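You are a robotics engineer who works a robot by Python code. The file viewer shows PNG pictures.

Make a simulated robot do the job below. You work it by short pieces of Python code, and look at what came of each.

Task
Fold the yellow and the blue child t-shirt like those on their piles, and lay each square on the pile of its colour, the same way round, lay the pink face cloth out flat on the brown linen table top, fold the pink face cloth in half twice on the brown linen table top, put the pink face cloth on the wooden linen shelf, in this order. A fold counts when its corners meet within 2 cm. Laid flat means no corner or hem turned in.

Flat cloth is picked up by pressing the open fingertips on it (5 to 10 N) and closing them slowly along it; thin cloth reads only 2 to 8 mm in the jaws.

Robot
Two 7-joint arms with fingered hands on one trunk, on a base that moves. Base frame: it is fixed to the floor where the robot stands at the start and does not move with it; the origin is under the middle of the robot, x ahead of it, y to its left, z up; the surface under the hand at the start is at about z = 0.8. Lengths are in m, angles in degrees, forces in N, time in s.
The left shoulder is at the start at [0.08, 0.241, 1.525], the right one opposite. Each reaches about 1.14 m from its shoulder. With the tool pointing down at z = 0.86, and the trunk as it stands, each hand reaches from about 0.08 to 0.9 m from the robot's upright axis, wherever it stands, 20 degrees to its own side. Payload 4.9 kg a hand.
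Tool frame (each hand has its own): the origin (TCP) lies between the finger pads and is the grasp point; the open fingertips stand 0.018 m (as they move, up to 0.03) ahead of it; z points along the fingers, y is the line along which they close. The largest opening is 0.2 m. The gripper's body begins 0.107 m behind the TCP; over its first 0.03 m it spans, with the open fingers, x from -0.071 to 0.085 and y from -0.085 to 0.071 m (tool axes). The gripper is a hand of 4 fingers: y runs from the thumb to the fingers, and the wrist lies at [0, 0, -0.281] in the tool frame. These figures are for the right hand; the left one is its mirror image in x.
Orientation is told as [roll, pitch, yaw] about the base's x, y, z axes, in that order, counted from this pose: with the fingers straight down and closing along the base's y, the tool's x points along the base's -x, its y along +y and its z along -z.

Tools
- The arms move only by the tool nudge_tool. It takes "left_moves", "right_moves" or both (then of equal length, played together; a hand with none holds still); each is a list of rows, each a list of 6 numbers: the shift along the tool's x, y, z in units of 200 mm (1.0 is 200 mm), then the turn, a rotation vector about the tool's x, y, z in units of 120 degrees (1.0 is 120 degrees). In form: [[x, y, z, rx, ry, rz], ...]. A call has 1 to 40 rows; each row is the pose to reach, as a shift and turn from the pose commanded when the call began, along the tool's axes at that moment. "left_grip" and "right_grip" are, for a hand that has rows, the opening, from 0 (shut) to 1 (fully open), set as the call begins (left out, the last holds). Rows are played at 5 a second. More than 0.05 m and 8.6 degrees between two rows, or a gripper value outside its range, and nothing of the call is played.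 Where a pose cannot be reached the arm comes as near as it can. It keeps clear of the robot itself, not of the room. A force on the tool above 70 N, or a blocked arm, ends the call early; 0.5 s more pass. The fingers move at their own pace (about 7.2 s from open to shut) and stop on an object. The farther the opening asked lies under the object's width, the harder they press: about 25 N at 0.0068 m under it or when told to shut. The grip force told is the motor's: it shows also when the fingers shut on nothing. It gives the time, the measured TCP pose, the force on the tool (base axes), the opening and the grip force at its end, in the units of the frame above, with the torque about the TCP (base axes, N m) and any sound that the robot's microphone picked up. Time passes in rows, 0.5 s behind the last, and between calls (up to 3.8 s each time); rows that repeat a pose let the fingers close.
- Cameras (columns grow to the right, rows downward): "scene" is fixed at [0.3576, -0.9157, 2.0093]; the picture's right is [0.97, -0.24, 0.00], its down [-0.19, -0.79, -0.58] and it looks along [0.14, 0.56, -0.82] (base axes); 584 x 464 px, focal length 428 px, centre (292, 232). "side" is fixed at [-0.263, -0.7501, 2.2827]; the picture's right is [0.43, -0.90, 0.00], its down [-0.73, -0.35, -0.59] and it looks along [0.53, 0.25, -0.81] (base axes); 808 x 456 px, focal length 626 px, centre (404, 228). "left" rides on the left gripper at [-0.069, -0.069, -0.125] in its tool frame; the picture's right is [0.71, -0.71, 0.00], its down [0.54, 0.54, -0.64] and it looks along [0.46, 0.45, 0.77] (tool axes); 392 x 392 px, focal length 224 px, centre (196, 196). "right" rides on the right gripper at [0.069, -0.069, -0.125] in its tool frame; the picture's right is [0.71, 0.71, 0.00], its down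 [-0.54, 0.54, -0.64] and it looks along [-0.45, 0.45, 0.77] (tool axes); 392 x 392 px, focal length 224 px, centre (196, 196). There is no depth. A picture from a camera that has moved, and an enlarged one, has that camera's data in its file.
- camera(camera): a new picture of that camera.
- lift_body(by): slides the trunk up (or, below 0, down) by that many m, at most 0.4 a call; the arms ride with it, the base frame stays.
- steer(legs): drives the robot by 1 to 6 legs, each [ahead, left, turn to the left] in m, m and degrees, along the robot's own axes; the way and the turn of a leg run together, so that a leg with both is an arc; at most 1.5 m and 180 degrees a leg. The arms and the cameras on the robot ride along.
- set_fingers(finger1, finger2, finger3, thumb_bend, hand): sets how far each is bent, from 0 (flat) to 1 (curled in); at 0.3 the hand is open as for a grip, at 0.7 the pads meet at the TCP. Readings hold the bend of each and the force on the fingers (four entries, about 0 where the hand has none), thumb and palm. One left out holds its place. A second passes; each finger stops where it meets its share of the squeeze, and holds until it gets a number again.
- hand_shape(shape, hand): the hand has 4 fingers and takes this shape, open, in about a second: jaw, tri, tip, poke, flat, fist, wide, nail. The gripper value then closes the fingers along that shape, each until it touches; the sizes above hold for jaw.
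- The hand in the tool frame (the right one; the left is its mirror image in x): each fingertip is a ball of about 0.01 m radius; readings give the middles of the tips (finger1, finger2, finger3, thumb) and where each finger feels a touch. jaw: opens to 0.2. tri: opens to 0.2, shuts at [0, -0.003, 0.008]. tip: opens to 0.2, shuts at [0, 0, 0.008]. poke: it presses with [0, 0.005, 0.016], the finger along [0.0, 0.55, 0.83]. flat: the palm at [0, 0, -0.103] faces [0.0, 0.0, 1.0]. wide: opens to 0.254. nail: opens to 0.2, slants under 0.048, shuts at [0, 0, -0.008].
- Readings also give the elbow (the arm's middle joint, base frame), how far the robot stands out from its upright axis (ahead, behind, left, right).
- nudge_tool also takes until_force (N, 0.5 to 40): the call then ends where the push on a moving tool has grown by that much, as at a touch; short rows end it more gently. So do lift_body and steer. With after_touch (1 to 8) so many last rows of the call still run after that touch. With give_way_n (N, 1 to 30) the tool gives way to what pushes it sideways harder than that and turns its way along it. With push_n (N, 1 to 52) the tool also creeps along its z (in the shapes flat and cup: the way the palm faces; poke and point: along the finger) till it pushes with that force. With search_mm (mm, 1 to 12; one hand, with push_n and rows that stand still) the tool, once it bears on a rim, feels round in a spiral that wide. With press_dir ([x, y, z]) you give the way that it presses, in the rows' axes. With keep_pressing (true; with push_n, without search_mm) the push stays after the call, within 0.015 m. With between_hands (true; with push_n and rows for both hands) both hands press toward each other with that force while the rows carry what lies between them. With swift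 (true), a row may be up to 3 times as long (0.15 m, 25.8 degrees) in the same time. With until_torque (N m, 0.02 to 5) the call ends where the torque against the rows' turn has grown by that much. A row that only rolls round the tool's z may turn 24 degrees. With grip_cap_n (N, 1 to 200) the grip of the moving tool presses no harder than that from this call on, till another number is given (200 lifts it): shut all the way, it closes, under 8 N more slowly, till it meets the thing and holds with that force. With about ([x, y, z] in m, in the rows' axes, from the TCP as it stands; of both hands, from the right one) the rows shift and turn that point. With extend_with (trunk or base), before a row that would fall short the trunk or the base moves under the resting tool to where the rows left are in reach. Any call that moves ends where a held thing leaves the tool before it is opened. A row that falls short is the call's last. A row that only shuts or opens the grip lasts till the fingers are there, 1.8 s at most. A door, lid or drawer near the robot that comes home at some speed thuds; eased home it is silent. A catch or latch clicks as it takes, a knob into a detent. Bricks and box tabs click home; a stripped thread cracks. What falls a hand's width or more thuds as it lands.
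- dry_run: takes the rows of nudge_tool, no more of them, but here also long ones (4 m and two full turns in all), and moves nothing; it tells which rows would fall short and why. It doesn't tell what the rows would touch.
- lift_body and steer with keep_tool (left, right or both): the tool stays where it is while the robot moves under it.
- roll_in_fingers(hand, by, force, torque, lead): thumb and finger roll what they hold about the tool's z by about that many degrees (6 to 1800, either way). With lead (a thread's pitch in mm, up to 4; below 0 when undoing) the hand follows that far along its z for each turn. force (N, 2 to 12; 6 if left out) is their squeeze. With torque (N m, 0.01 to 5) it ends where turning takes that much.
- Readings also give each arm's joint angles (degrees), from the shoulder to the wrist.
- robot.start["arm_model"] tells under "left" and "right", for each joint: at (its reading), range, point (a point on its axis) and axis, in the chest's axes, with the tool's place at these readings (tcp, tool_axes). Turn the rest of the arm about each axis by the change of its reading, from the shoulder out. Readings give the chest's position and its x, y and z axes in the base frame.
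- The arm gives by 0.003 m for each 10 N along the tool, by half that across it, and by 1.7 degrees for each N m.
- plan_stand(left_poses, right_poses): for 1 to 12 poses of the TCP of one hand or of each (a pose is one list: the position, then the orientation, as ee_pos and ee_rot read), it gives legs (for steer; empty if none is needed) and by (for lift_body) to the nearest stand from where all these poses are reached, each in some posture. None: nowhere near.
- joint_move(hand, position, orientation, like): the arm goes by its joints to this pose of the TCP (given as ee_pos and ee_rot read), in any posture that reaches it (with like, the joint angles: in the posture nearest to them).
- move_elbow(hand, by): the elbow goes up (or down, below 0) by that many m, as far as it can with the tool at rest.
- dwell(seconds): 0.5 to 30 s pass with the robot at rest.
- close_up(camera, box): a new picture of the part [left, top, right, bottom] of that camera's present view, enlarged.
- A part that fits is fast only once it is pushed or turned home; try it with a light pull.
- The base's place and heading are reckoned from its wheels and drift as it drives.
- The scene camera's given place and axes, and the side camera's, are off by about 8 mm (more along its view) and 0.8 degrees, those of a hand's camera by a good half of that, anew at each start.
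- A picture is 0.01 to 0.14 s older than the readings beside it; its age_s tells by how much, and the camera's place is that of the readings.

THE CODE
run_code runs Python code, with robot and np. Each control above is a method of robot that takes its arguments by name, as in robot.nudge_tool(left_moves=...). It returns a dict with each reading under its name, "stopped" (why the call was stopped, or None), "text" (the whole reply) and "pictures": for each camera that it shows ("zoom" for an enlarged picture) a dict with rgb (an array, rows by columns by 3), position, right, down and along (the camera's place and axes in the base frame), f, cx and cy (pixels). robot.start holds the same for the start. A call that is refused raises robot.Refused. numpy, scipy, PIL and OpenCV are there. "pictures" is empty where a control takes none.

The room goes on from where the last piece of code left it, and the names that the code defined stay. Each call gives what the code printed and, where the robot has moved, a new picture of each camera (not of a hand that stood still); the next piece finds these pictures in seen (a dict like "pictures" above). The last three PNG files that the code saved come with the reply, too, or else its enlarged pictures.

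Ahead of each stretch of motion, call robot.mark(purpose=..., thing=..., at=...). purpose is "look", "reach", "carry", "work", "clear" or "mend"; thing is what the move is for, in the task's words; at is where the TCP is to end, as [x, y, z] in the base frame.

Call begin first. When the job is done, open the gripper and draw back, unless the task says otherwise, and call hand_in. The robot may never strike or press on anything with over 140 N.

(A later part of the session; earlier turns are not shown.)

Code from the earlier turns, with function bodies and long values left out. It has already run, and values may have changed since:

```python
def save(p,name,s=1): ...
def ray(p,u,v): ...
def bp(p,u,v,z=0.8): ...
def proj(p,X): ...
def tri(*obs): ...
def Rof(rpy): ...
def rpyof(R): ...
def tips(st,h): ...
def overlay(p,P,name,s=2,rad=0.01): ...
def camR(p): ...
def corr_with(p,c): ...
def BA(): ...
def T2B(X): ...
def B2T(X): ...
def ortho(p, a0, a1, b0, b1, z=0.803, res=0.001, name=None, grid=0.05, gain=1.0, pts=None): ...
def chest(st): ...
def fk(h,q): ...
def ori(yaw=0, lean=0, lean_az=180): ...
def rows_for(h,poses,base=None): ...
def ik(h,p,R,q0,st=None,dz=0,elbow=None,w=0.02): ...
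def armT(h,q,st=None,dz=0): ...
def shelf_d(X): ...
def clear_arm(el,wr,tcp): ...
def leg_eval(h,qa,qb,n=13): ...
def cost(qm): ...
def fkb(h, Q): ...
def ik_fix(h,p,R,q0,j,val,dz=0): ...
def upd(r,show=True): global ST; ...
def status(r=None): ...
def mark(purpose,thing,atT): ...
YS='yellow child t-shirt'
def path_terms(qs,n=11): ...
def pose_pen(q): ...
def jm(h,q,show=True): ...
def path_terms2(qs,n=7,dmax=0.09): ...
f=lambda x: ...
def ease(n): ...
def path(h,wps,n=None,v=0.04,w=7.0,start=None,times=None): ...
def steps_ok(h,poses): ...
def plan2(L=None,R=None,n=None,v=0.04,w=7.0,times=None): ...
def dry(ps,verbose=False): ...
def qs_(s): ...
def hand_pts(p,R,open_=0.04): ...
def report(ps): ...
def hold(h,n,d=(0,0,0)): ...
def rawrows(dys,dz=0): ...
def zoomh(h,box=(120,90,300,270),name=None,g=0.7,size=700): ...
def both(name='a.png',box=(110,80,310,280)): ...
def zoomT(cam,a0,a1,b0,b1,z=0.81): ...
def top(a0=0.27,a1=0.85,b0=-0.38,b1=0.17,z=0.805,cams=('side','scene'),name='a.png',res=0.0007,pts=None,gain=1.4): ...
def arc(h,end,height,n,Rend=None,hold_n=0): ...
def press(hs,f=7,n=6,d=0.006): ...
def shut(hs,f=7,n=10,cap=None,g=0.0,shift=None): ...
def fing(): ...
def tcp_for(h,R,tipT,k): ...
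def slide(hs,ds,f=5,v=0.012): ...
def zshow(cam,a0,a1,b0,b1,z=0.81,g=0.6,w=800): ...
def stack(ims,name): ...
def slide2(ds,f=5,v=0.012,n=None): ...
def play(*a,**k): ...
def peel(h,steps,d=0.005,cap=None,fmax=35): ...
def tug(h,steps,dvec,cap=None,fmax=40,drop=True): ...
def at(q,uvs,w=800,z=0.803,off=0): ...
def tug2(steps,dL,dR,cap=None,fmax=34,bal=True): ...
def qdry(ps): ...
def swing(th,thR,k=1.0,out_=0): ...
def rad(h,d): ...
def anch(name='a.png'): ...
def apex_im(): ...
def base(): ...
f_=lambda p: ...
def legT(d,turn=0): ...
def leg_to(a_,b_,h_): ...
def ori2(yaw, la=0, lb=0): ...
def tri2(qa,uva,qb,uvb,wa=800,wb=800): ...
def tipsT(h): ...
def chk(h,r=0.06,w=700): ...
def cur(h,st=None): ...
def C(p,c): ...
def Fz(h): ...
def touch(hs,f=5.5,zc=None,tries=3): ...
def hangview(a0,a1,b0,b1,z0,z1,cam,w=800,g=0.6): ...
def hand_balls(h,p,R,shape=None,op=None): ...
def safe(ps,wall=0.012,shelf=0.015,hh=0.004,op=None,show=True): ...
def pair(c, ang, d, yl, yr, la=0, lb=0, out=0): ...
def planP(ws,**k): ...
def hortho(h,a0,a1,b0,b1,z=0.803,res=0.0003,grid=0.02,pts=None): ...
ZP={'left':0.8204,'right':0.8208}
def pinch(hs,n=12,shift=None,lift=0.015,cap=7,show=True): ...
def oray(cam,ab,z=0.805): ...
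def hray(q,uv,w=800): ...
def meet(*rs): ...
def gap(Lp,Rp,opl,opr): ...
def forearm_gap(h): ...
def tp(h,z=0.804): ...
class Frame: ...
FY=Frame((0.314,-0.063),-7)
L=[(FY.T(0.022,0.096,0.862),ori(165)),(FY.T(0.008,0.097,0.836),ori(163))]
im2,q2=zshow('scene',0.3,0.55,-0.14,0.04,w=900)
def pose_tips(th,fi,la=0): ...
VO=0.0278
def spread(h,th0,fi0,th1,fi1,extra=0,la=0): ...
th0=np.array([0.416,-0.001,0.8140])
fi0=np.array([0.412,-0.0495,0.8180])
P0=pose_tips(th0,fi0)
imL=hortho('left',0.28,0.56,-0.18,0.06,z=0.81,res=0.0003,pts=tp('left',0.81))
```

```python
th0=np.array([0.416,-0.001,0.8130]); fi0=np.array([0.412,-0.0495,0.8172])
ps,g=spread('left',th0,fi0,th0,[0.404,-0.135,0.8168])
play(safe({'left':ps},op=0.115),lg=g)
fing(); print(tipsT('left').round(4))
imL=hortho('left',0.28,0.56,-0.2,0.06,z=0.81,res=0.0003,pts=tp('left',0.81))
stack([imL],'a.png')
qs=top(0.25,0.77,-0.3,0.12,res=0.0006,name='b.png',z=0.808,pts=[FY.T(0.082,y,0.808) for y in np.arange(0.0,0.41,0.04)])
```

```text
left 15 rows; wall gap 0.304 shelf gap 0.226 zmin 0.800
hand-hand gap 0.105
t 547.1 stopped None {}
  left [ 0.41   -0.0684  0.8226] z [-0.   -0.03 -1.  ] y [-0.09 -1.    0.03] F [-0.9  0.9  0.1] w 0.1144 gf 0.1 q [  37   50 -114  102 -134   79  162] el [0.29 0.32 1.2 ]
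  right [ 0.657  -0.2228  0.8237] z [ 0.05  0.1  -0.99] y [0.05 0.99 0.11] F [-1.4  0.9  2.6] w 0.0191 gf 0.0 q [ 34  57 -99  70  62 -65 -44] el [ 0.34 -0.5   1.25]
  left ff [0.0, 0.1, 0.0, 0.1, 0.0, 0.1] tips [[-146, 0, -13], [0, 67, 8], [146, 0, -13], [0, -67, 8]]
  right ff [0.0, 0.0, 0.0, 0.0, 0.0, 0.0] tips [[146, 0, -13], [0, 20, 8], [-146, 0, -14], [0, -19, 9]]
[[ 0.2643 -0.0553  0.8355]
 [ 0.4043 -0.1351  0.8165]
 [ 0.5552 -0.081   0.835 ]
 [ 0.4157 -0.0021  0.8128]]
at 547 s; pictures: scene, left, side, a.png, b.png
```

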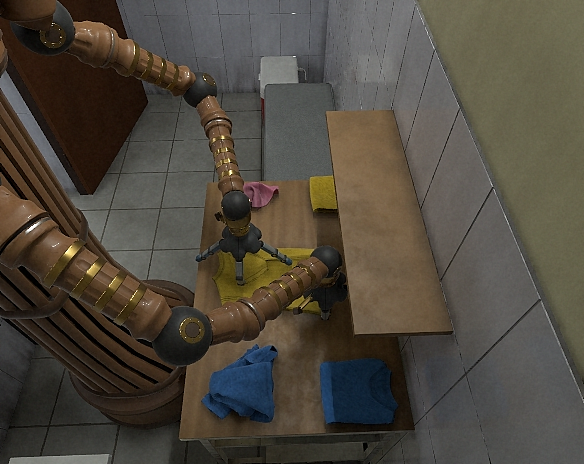

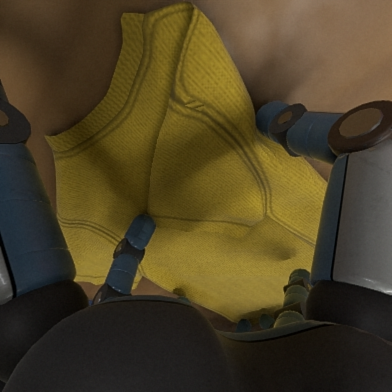

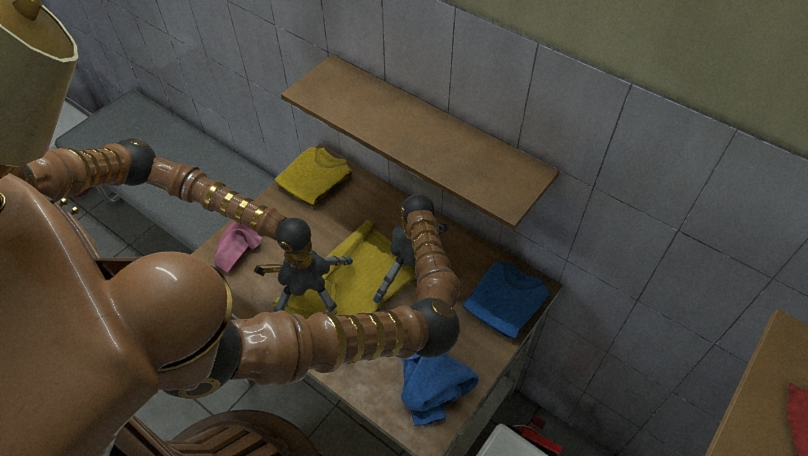

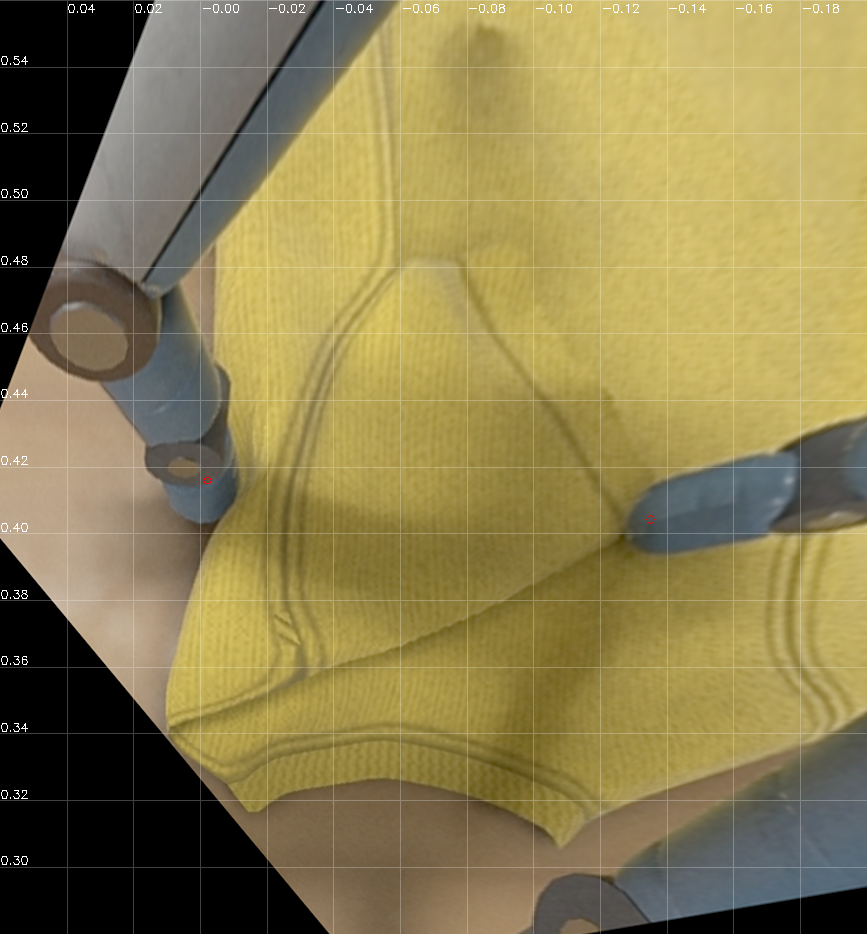

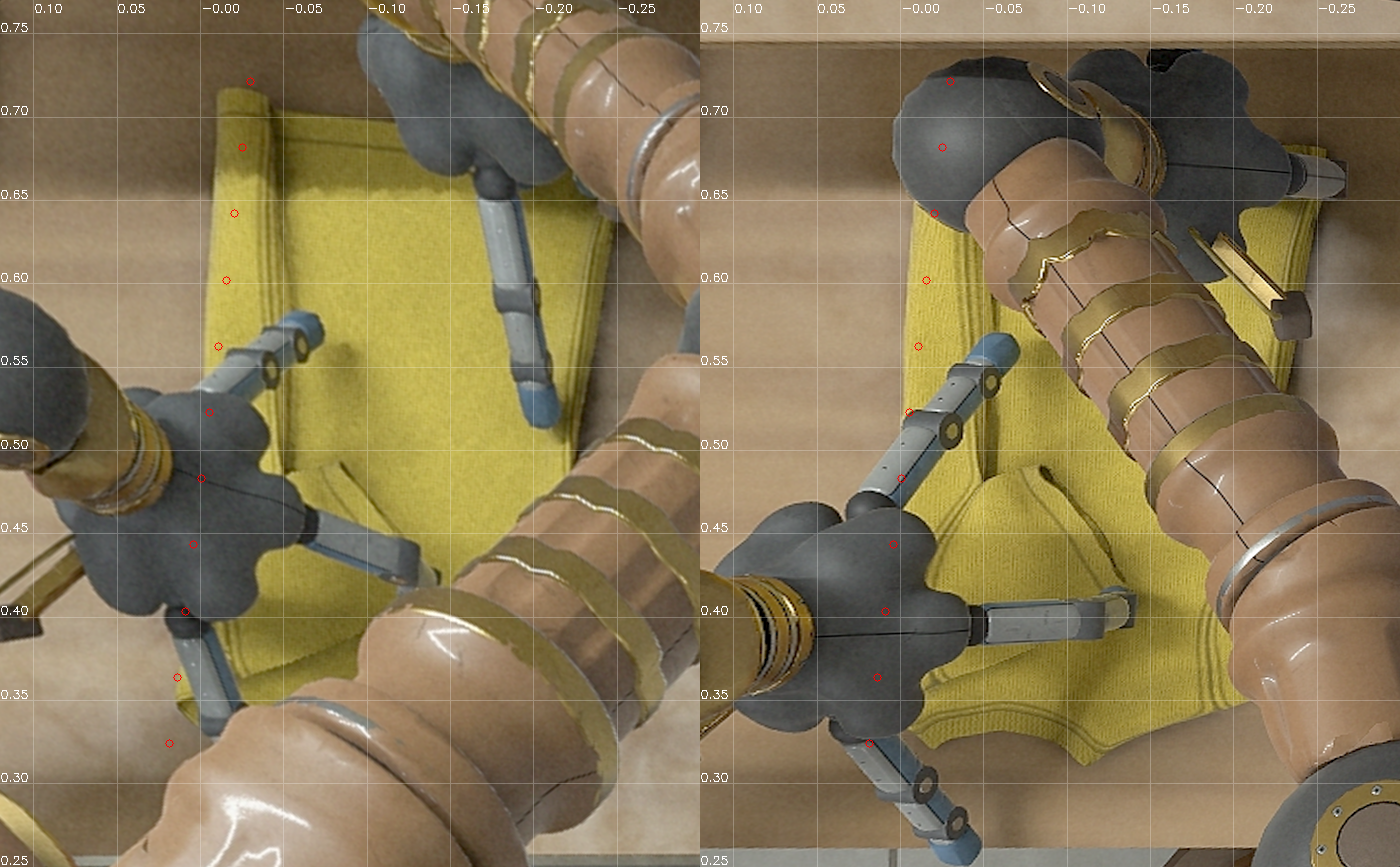

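```python
pL,RL=cur('left'); pR,RR=cur('right')
s=0.067
fi=np.array([0.684,-0.036,0.8175]); u=np.array([0.10,0.99,0.10]); u/=np.linalg.norm(u)
PL=pose_tips(fi+u*s,fi,la=-3)
L=[(pL+[0,0,0.022],RL),(np.array([0.56,-0.02,0.858]),ori(174)),(PL[0]+[-0.002,0,0.016],PL[1])]
R_=[(pR+[-0.004,-0.004,0.018],RR),(np.array([0.52,-0.275,0.868]),ori(-6)),(np.array([0.39,-0.258,0.84]),ori(-10))]
ps=safe(plan2(L=L,R=R_,n=15,times=[0.17,0.58,1]),op=0.07,shelf=0.01)
mark('reach',YS,PL[0]); play(ps,lg=(s-0.02)/0.2,rg_=0.24)
print(forearm_gap('left'))
ref=[FY.T(sg*0.082,y,0.808) for y in np.arange(0.0,0.41,0.04) for sg in(1,-1)]
imL=hortho('left',0.52,0.76,-0.16,0.06,z=0.81,res=0.0003,pts=list(tp('left',0.81))+ref)
imR=hortho('right',0.28,0.54,-0.34,-0.08,z=0.804,res=0.0003,pts=list(tp('right'))+ref)
stack([imL,imR],'a.png')
qs=top(0.25,0.77,-0.36,0.08,res=0.0006,name='b.png',z=0.808,pts=ref)
```

```text
left 15 rows; wall gap 0.034 shelf gap 0.010 zmin 0.810
right 15 rows; wall gap 0.061 shelf gap 0.023 zmin 0.806
hand-hand gap 0.061
t 550.5 stopped None {}
  left [ 0.6849 -0.0051  0.8447] z [ 0.06  0.1  -0.99] y [-0.1  -0.99 -0.1 ] F [-1.3  0.1  0.1] w 0.0473 gf 0.0 q [  18   61  -97   61 -120   72  135] el [0.38 0.23 1.28]
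  right [ 0.3898 -0.2581  0.839 ] z [ 0.  0. -1.] y [0.17 0.98 0.  ] F [-0.1  0.2 -0.8] w 0.0494 gf 0.1 q [  61   55 -123  113   44  -79  -12] el [ 0.21 -0.62  1.23]
0.007
at 550 s; pictures: scene, right, left, side, a.png, b.png
```

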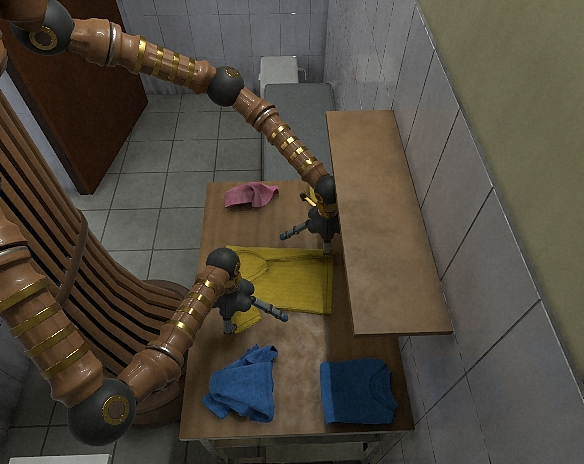

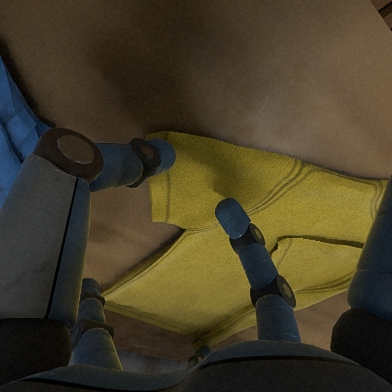

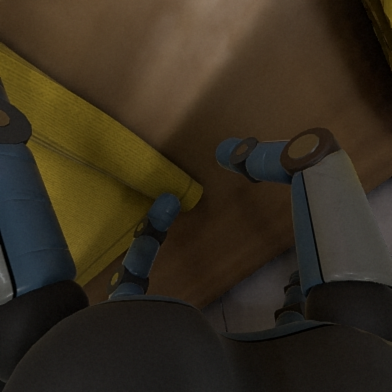

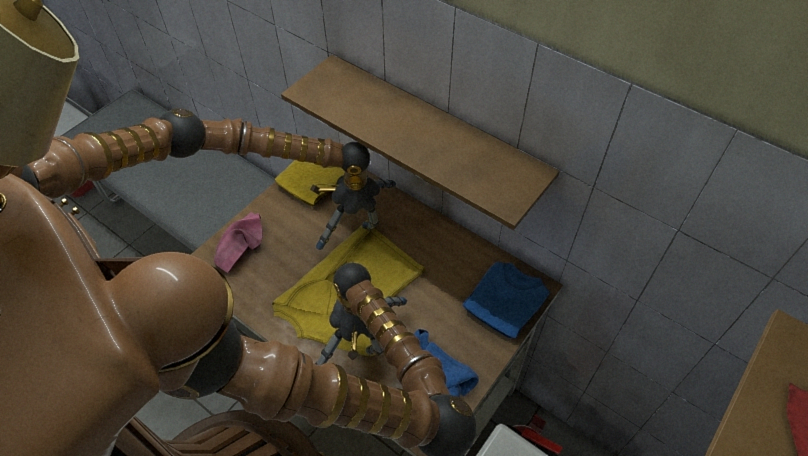

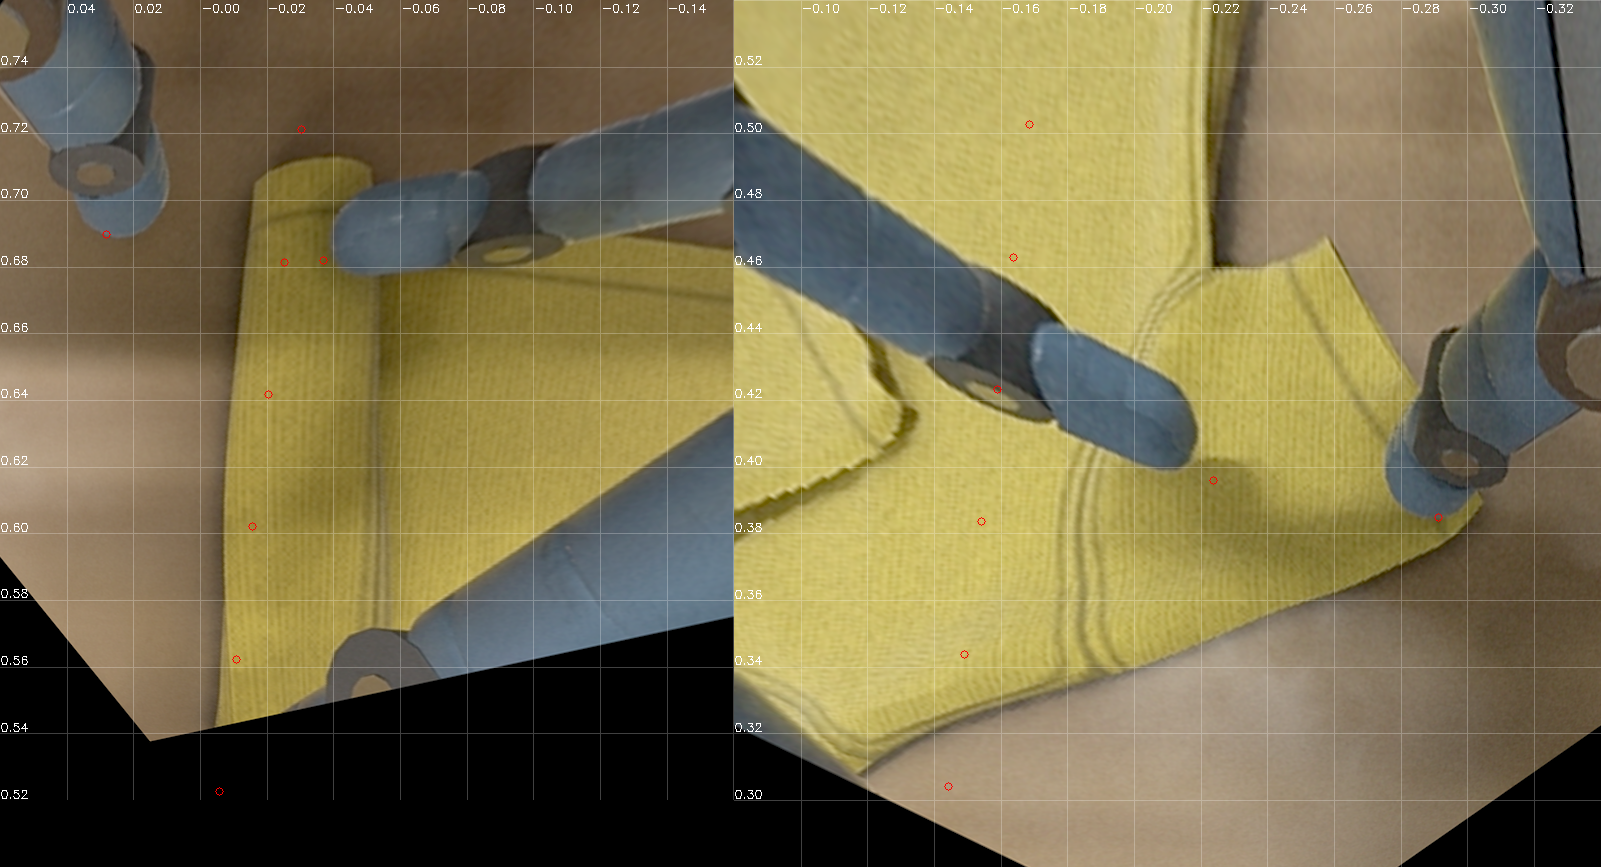

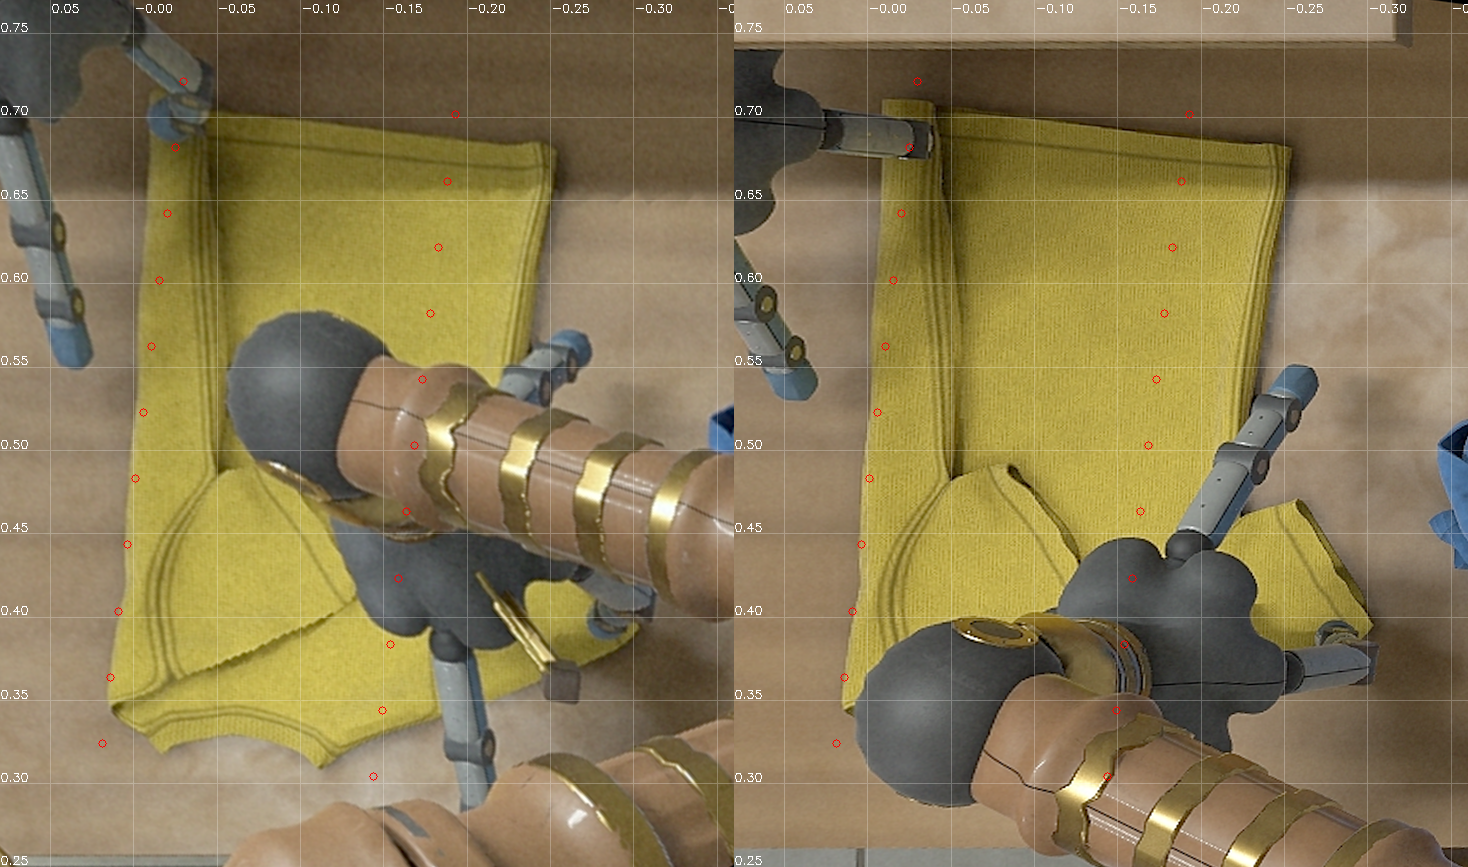

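```python
mark('work',YS,PL[0]+[-0.004,-0.035,0])
d=np.r_[-FY.ux*0.035,0]
L=[(PL[0]+[0,0,0.0],PL[1]),(PL[0]+d,PL[1])]
PR=(np.array([0.3935,-0.2595,ZP['right']]),ori(-11))
ps=safe(plan2(L=L,R=[(PR[0]+[0,0,0.005],PR[1]),PR],n=12,times=[0.35,1]),shelf=0.01); play(ps)
imL=hortho('left',0.52,0.76,-0.16,0.06,z=0.81,res=0.0003,pts=list(tp('left',0.81))+ref)
imR=hortho('right',0.28,0.54,-0.34,-0.08,z=0.804,res=0.0003,pts=list(tp('right'))+ref)
stack([imL,imR],'a.png')
qs=top(0.25,0.77,-0.36,0.08,res=0.0006,name='b.png',z=0.808,pts=ref)
```

```text
left 12 rows; wall gap 0.032 shelf gap 0.014 zmin 0.807
right 12 rows; wall gap 0.326 shelf gap 0.247 zmin 0.803
hand-hand gap 0.181
t 554.1 stopped None {}
  left [ 0.6821 -0.0369  0.8288] z [ 0.07  0.1  -0.99] y [-0.1  -0.99 -0.1 ] F [-0.1 -0.2  1.9] w 0.047 gf 0.1 q [  13   60  -96   57 -121   71  136] el [0.39 0.2  1.27]
  right [ 0.3937 -0.2595  0.8217] z [ 0.  0. -1.] y [0.19 0.98 0.  ] F [1.1 0.9 1.5] w 0.0496 gf 0.0 q [  61   54 -124  110   43  -78  -12] el [ 0.21 -0.62  1.22]
at 554 s; pictures: scene, right, left, side, a.png, b.png
```

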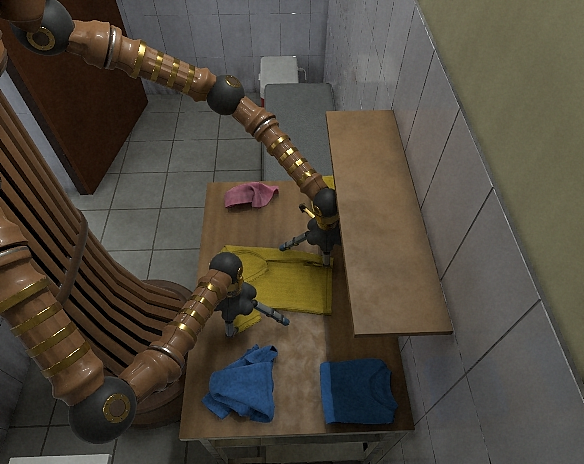

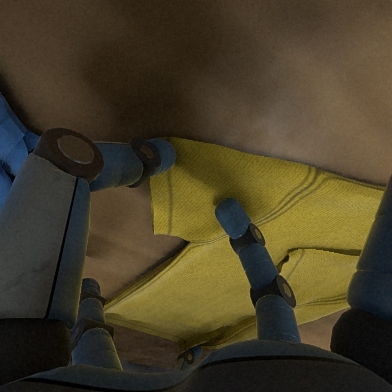

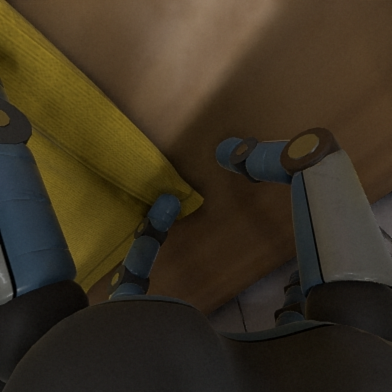

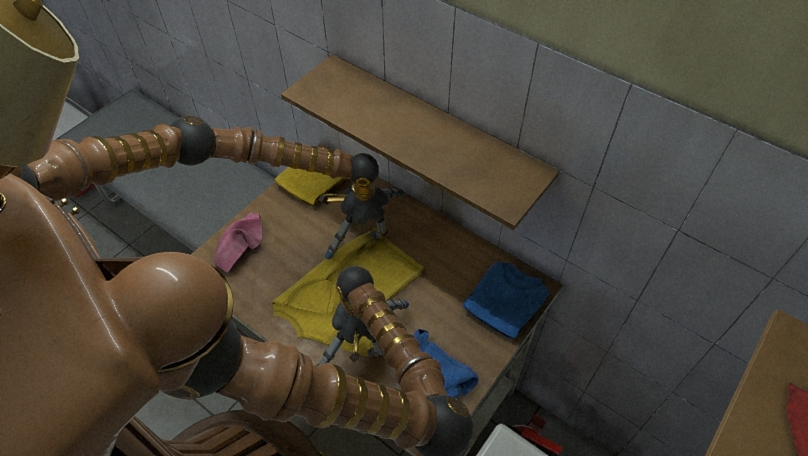

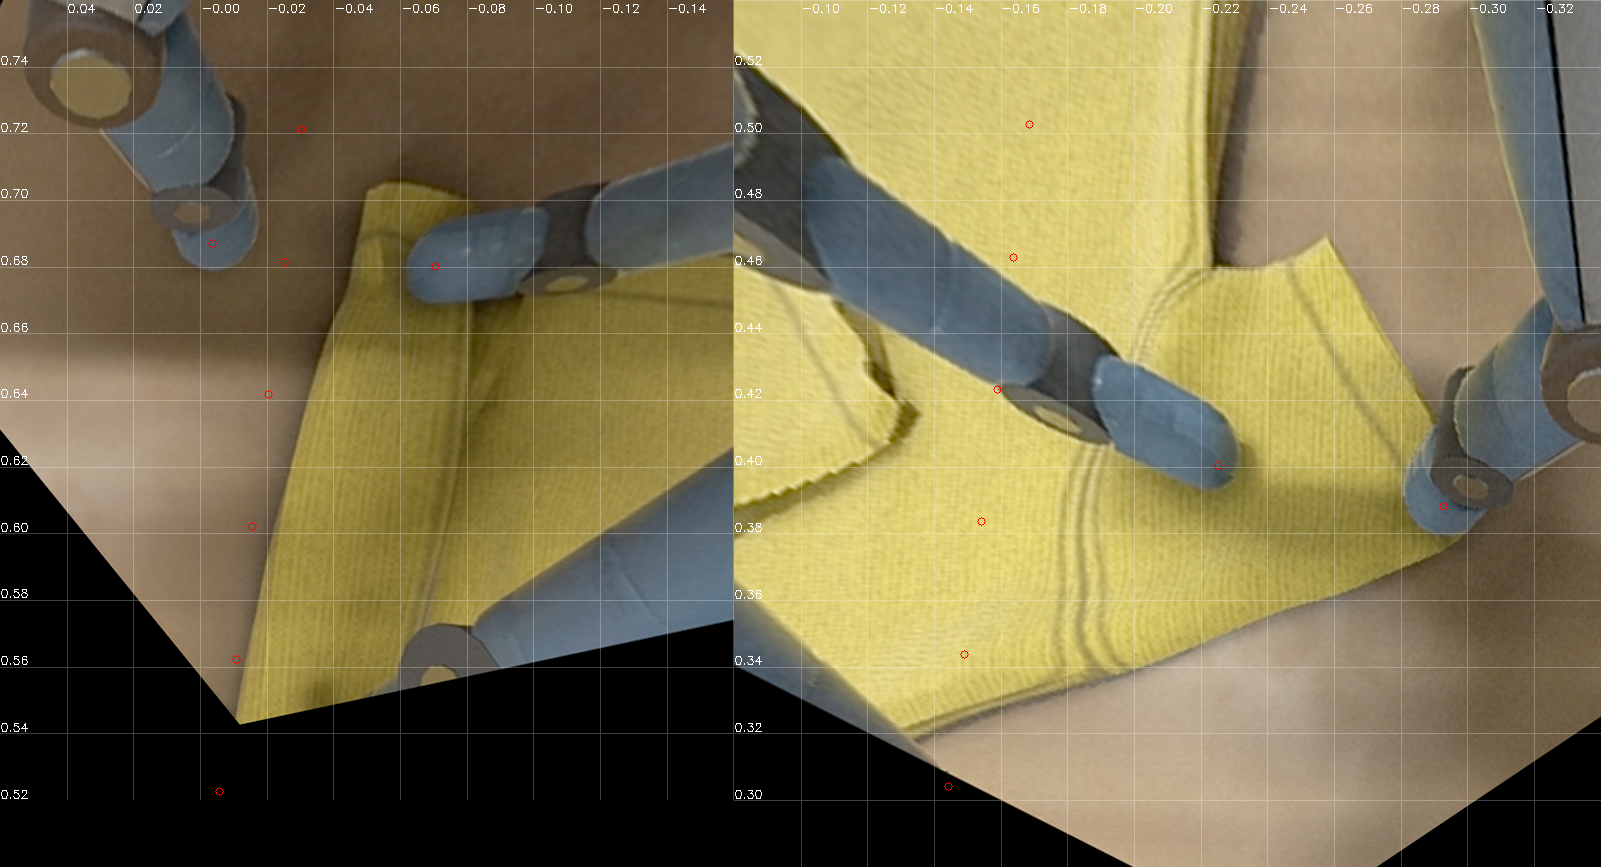

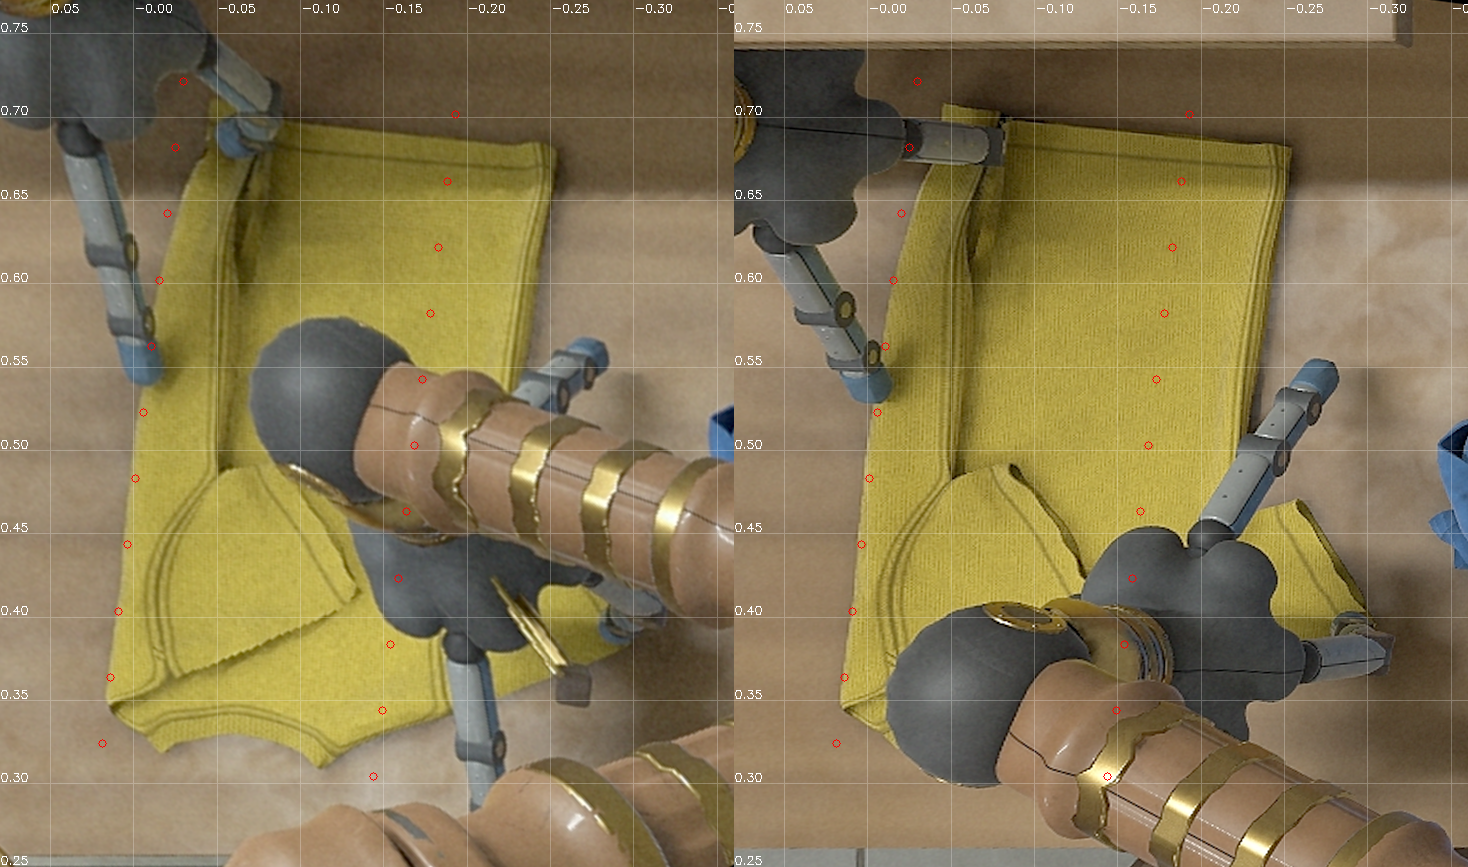

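```python
mark('mend',YS,cur('left')[0]+[0,0,0.006])
play({'left':hold('left',6,(0,0,0.006))})
imL=hortho('left',0.52,0.76,-0.16,0.06,z=0.81,res=0.0003,pts=list(tp('left',0.81))+ref)
im,q=zshow('side',0.56,0.73,-0.14,0.02,w=800); im2,q2=zshow('scene',0.56,0.73,-0.14,0.02,w=800)
stack([imL],'a.png'); stack([im,im2],'b.png')
```

```text
t 555.6 stopped None {}
  left [ 0.6821 -0.0376  0.8347] z [ 0.07  0.1  -0.99] y [-0.1  -0.99 -0.1 ] F [-0.4 -0.3 -0.2] w 0.0491 gf 0.0 q [  14   60  -96   58 -121   71  137] el [0.39 0.2  1.28]
  right [ 0.3937 -0.2595  0.8217] z [ 0.  0. -1.] y [0.19 0.98 0.  ] F [1.2 0.8 1.5] w 0.0496 gf 0.1 q [  61   54 -124  111   43  -78  -12] el [ 0.21 -0.62  1.22]
at 556 s; pictures: scene, left, side, a.png, b.png
```

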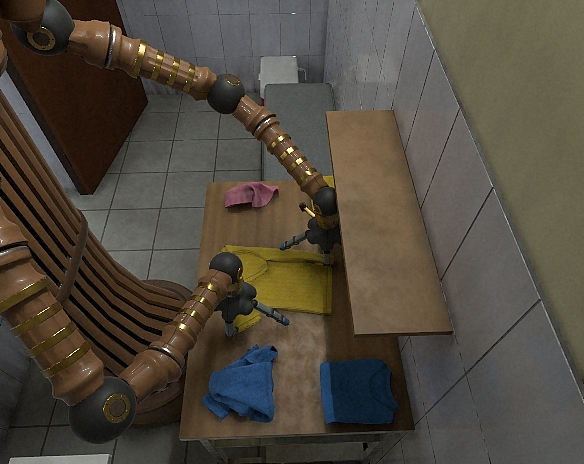

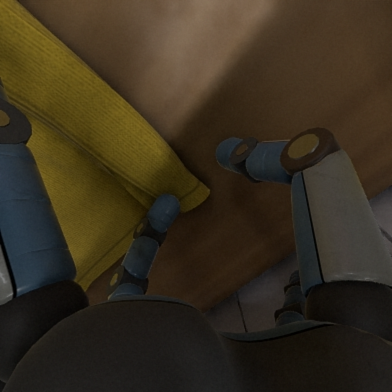

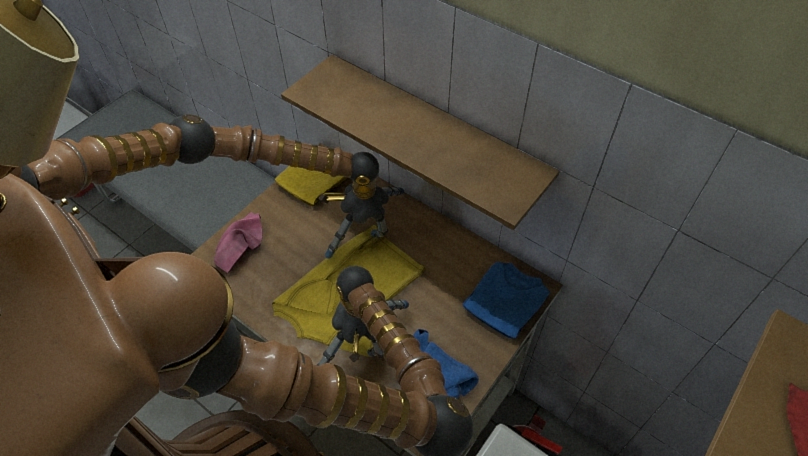

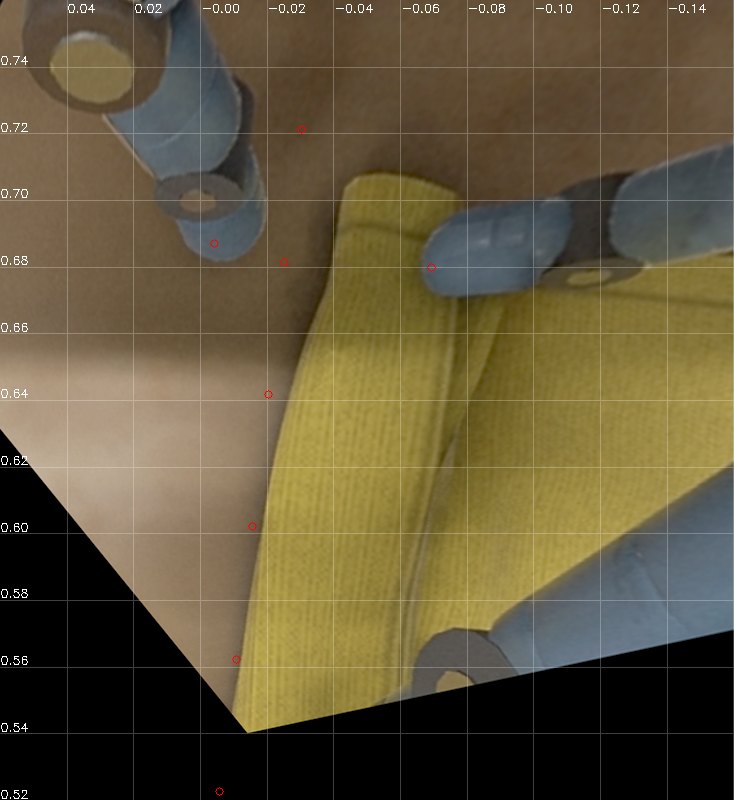

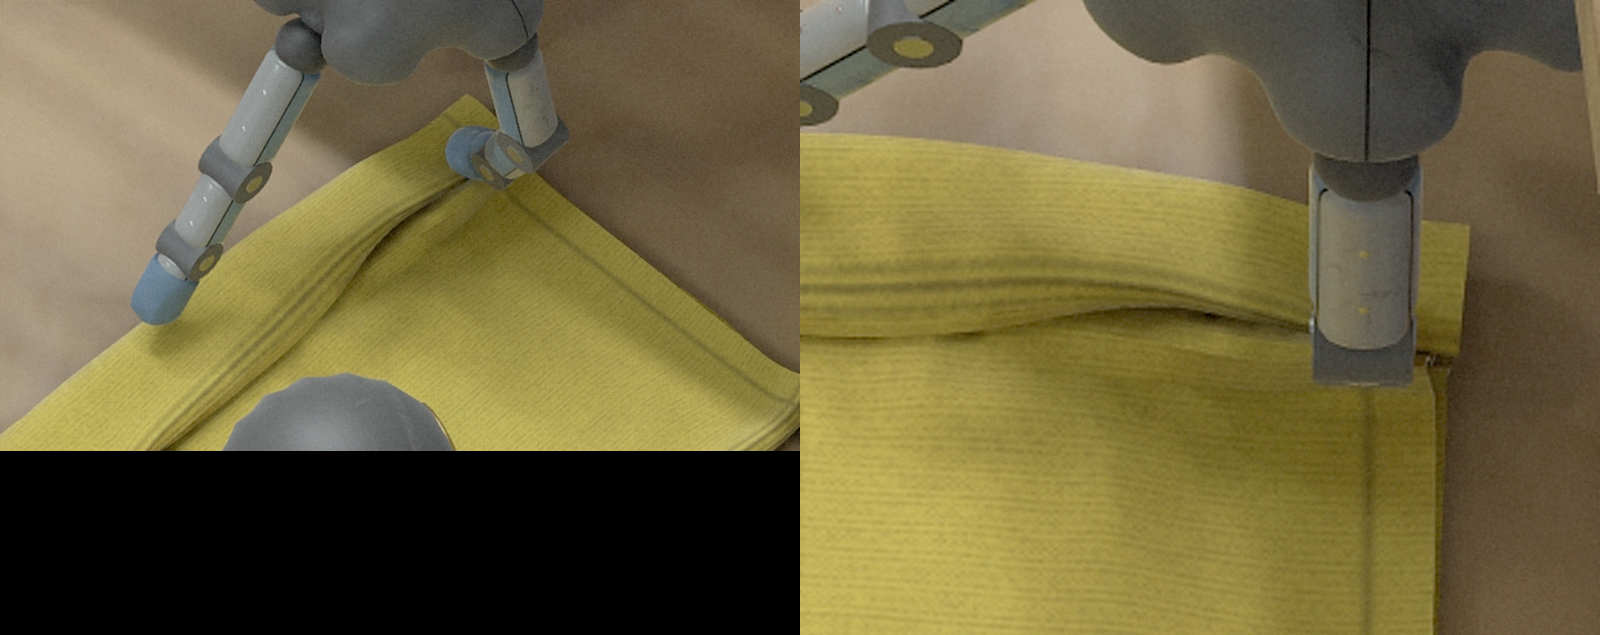

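```python
p,R=cur('left'); ux=np.r_[FY.ux,0]
p0=np.r_[p[:2],0.8280]
L=[(p0,R),(p0+ux*0.033,R)]
play(safe(plan2(L=L,n=9,times=[0.3,1]),shelf=0.01))
p1=cur('left')[0]
play(safe(plan2(L=[(np.r_[p1[:2],0.8365],R)],n=3),shelf=0.01))
imL=hortho('left',0.52,0.76,-0.16,0.06,z=0.81,res=0.0003,pts=list(tp('left',0.81))+ref)
im,q=zshow('side',0.56,0.73,-0.14,0.02,w=800); im2,q2=zshow('scene',0.56,0.73,-0.14,0.02,w=800)
stack([imL],'a.png'); stack([im,im2],'b.png'); print(tipsT('left').round(4))
```

```text
left 9 rows; wall gap 0.032 shelf gap 0.024 zmin 0.806
hand-hand gap 0.182
t 557.9 stopped None {}
  left [ 0.6864 -0.0039  0.8281] z [ 0.07  0.1  -0.99] y [-0.1  -0.99 -0.1 ] F [-0.4 -0.7 -1.7] w 0.0466 gf 0.1 q [  17   60  -97   59 -121   70  135] el [0.38 0.22 1.27]
  right [ 0.3937 -0.2594  0.8217] z [ 0.  0. -1.] y [0.19 0.98 0.  ] F [1.1 0.9 1.5] w 0.0496 gf 0.1 q [  61   54 -124  110   43  -78  -12] el [ 0.21 -0.62  1.22]
left 3 rows; wall gap 0.032 shelf gap 0.019 zmin 0.809
hand-hand gap 0.210
t 558.8 stopped None {}
  left [ 0.6867 -0.0038  0.8362] z [ 0.07  0.1  -0.99] y [-0.1  -0.99 -0.1 ] F [-1.   0.2 -1.4] w 0.0487 gf 0.0 q [  17   60  -97   60 -121   71  135] el [0.38 0.23 1.28]
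  right [ 0.3937 -0.2594  0.8217] z [ 0.  0. -1.] y [0.19 0.98 0.  ] F [1.2 0.9 1.5] w 0.0496 gf 0.0 q [  61   54 -124  111   43  -78  -12] el [ 0.21 -0.62  1.22]
[[ 0.5407  0.0106  0.8403]
 [ 0.6834 -0.0357  0.8244]
 [ 0.8305 -0.0207  0.8572]
 [ 0.6916  0.0294  0.8323]]
at 559 s; pictures: scene, left, side, a.png, b.png
```

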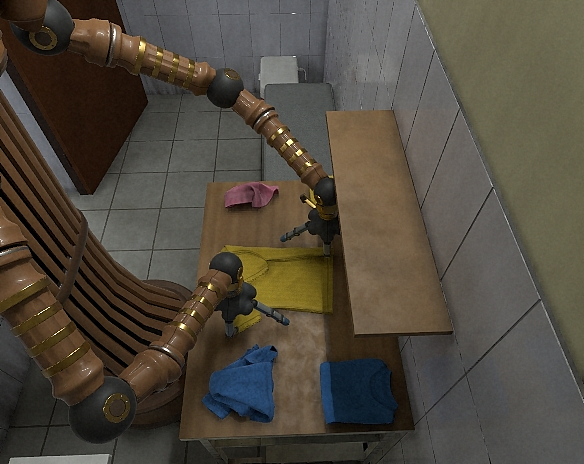

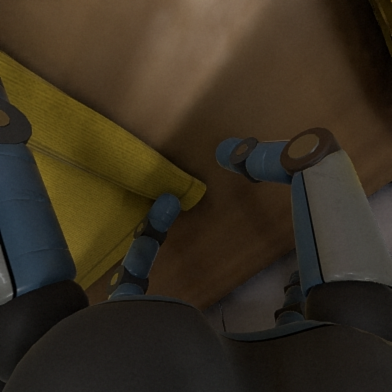

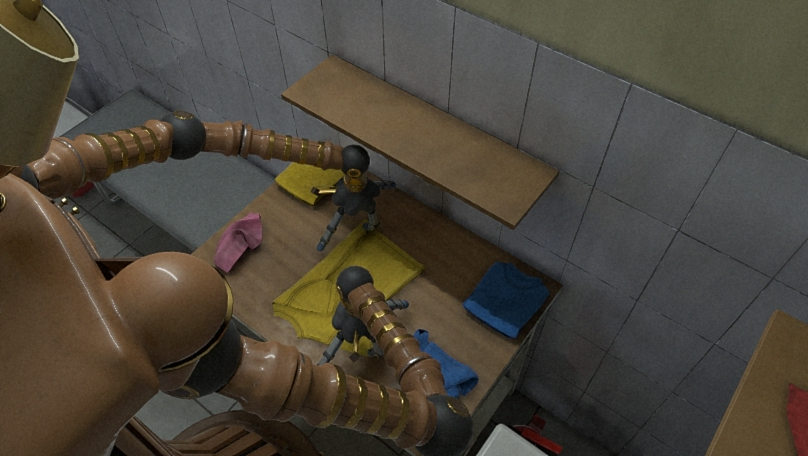

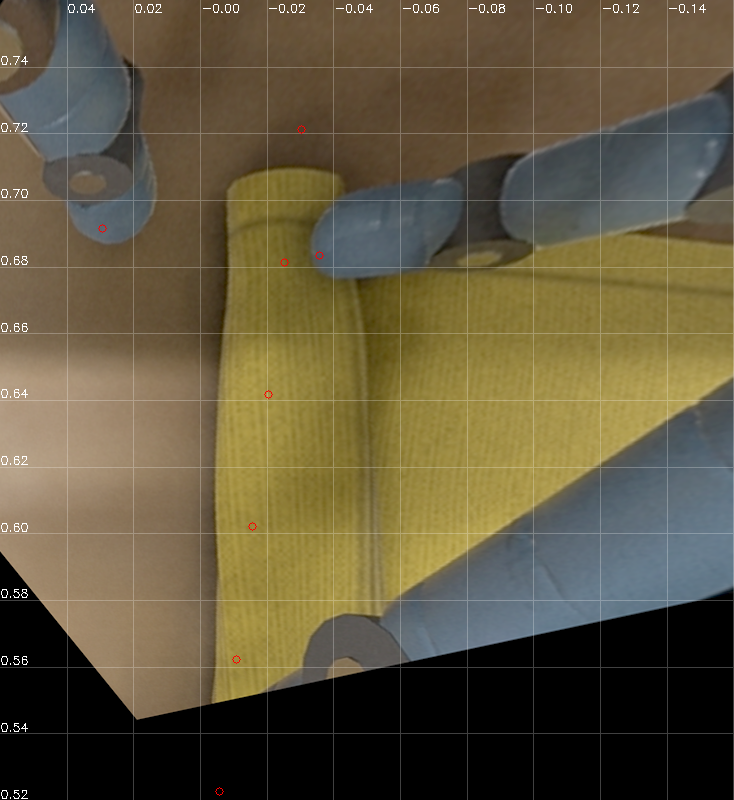

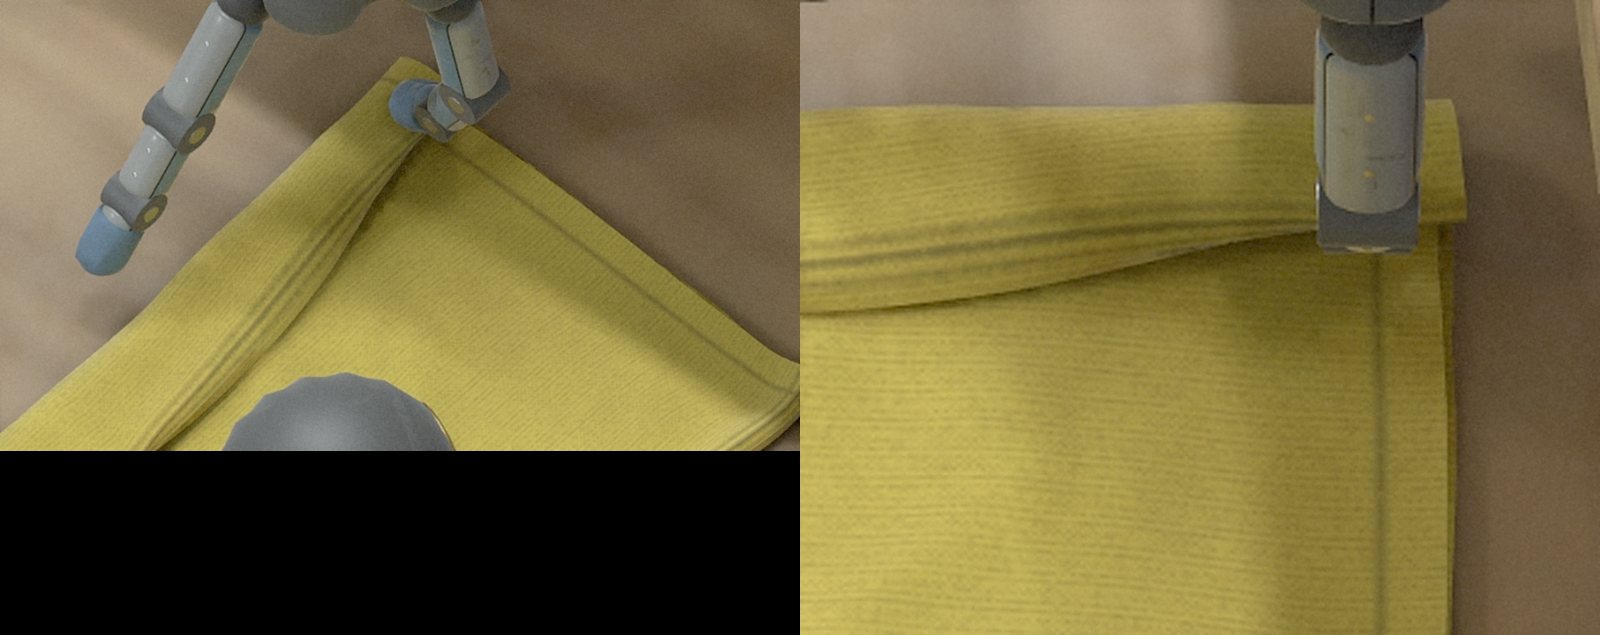

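```python
p,R=cur('left')
mark('work',YS,p-ux*0.04)
play(safe(plan2(L=[(p-ux*0.04+[0,0,-0.0005],R)],n=9),shelf=0.01))
imL=hortho('left',0.52,0.76,-0.16,0.06,z=0.81,res=0.0003,pts=list(tp('left',0.81))+ref)
im,q=zshow('side',0.56,0.73,-0.14,0.02,w=800); im2,q2=zshow('scene',0.56,0.73,-0.14,0.02,w=800)
stack([imL],'a.png'); stack([im,im2],'b.png'); print(tipsT('left').round(4))
```

```text
left 9 rows; wall gap 0.032 shelf gap 0.020 zmin 0.814
hand-hand gap 0.177
t 561.1 stopped None {}
  left [ 0.6814 -0.0443  0.8356] z [ 0.07  0.1  -0.99] y [-0.1  -0.99 -0.1 ] F [ 0.3  0.3 -1.8] w 0.0487 gf 0.1 q [  13   60  -96   58 -121   72  137] el [0.39 0.2  1.28]
  right [ 0.3937 -0.2595  0.8217] z [ 0.  0. -1.] y [0.19 0.98 0.  ] F [1.1 0.9 1.5] w 0.0496 gf 0.1 q [  61   54 -124  111   43  -78  -12] el [ 0.21 -0.62  1.22]
[[ 0.5353 -0.0299  0.8397]
 [ 0.678  -0.0762  0.8238]
 [ 0.8251 -0.0612  0.8566]
 [ 0.6862 -0.0111  0.8317]]
at 561 s; pictures: scene, left, side, a.png, b.png
```

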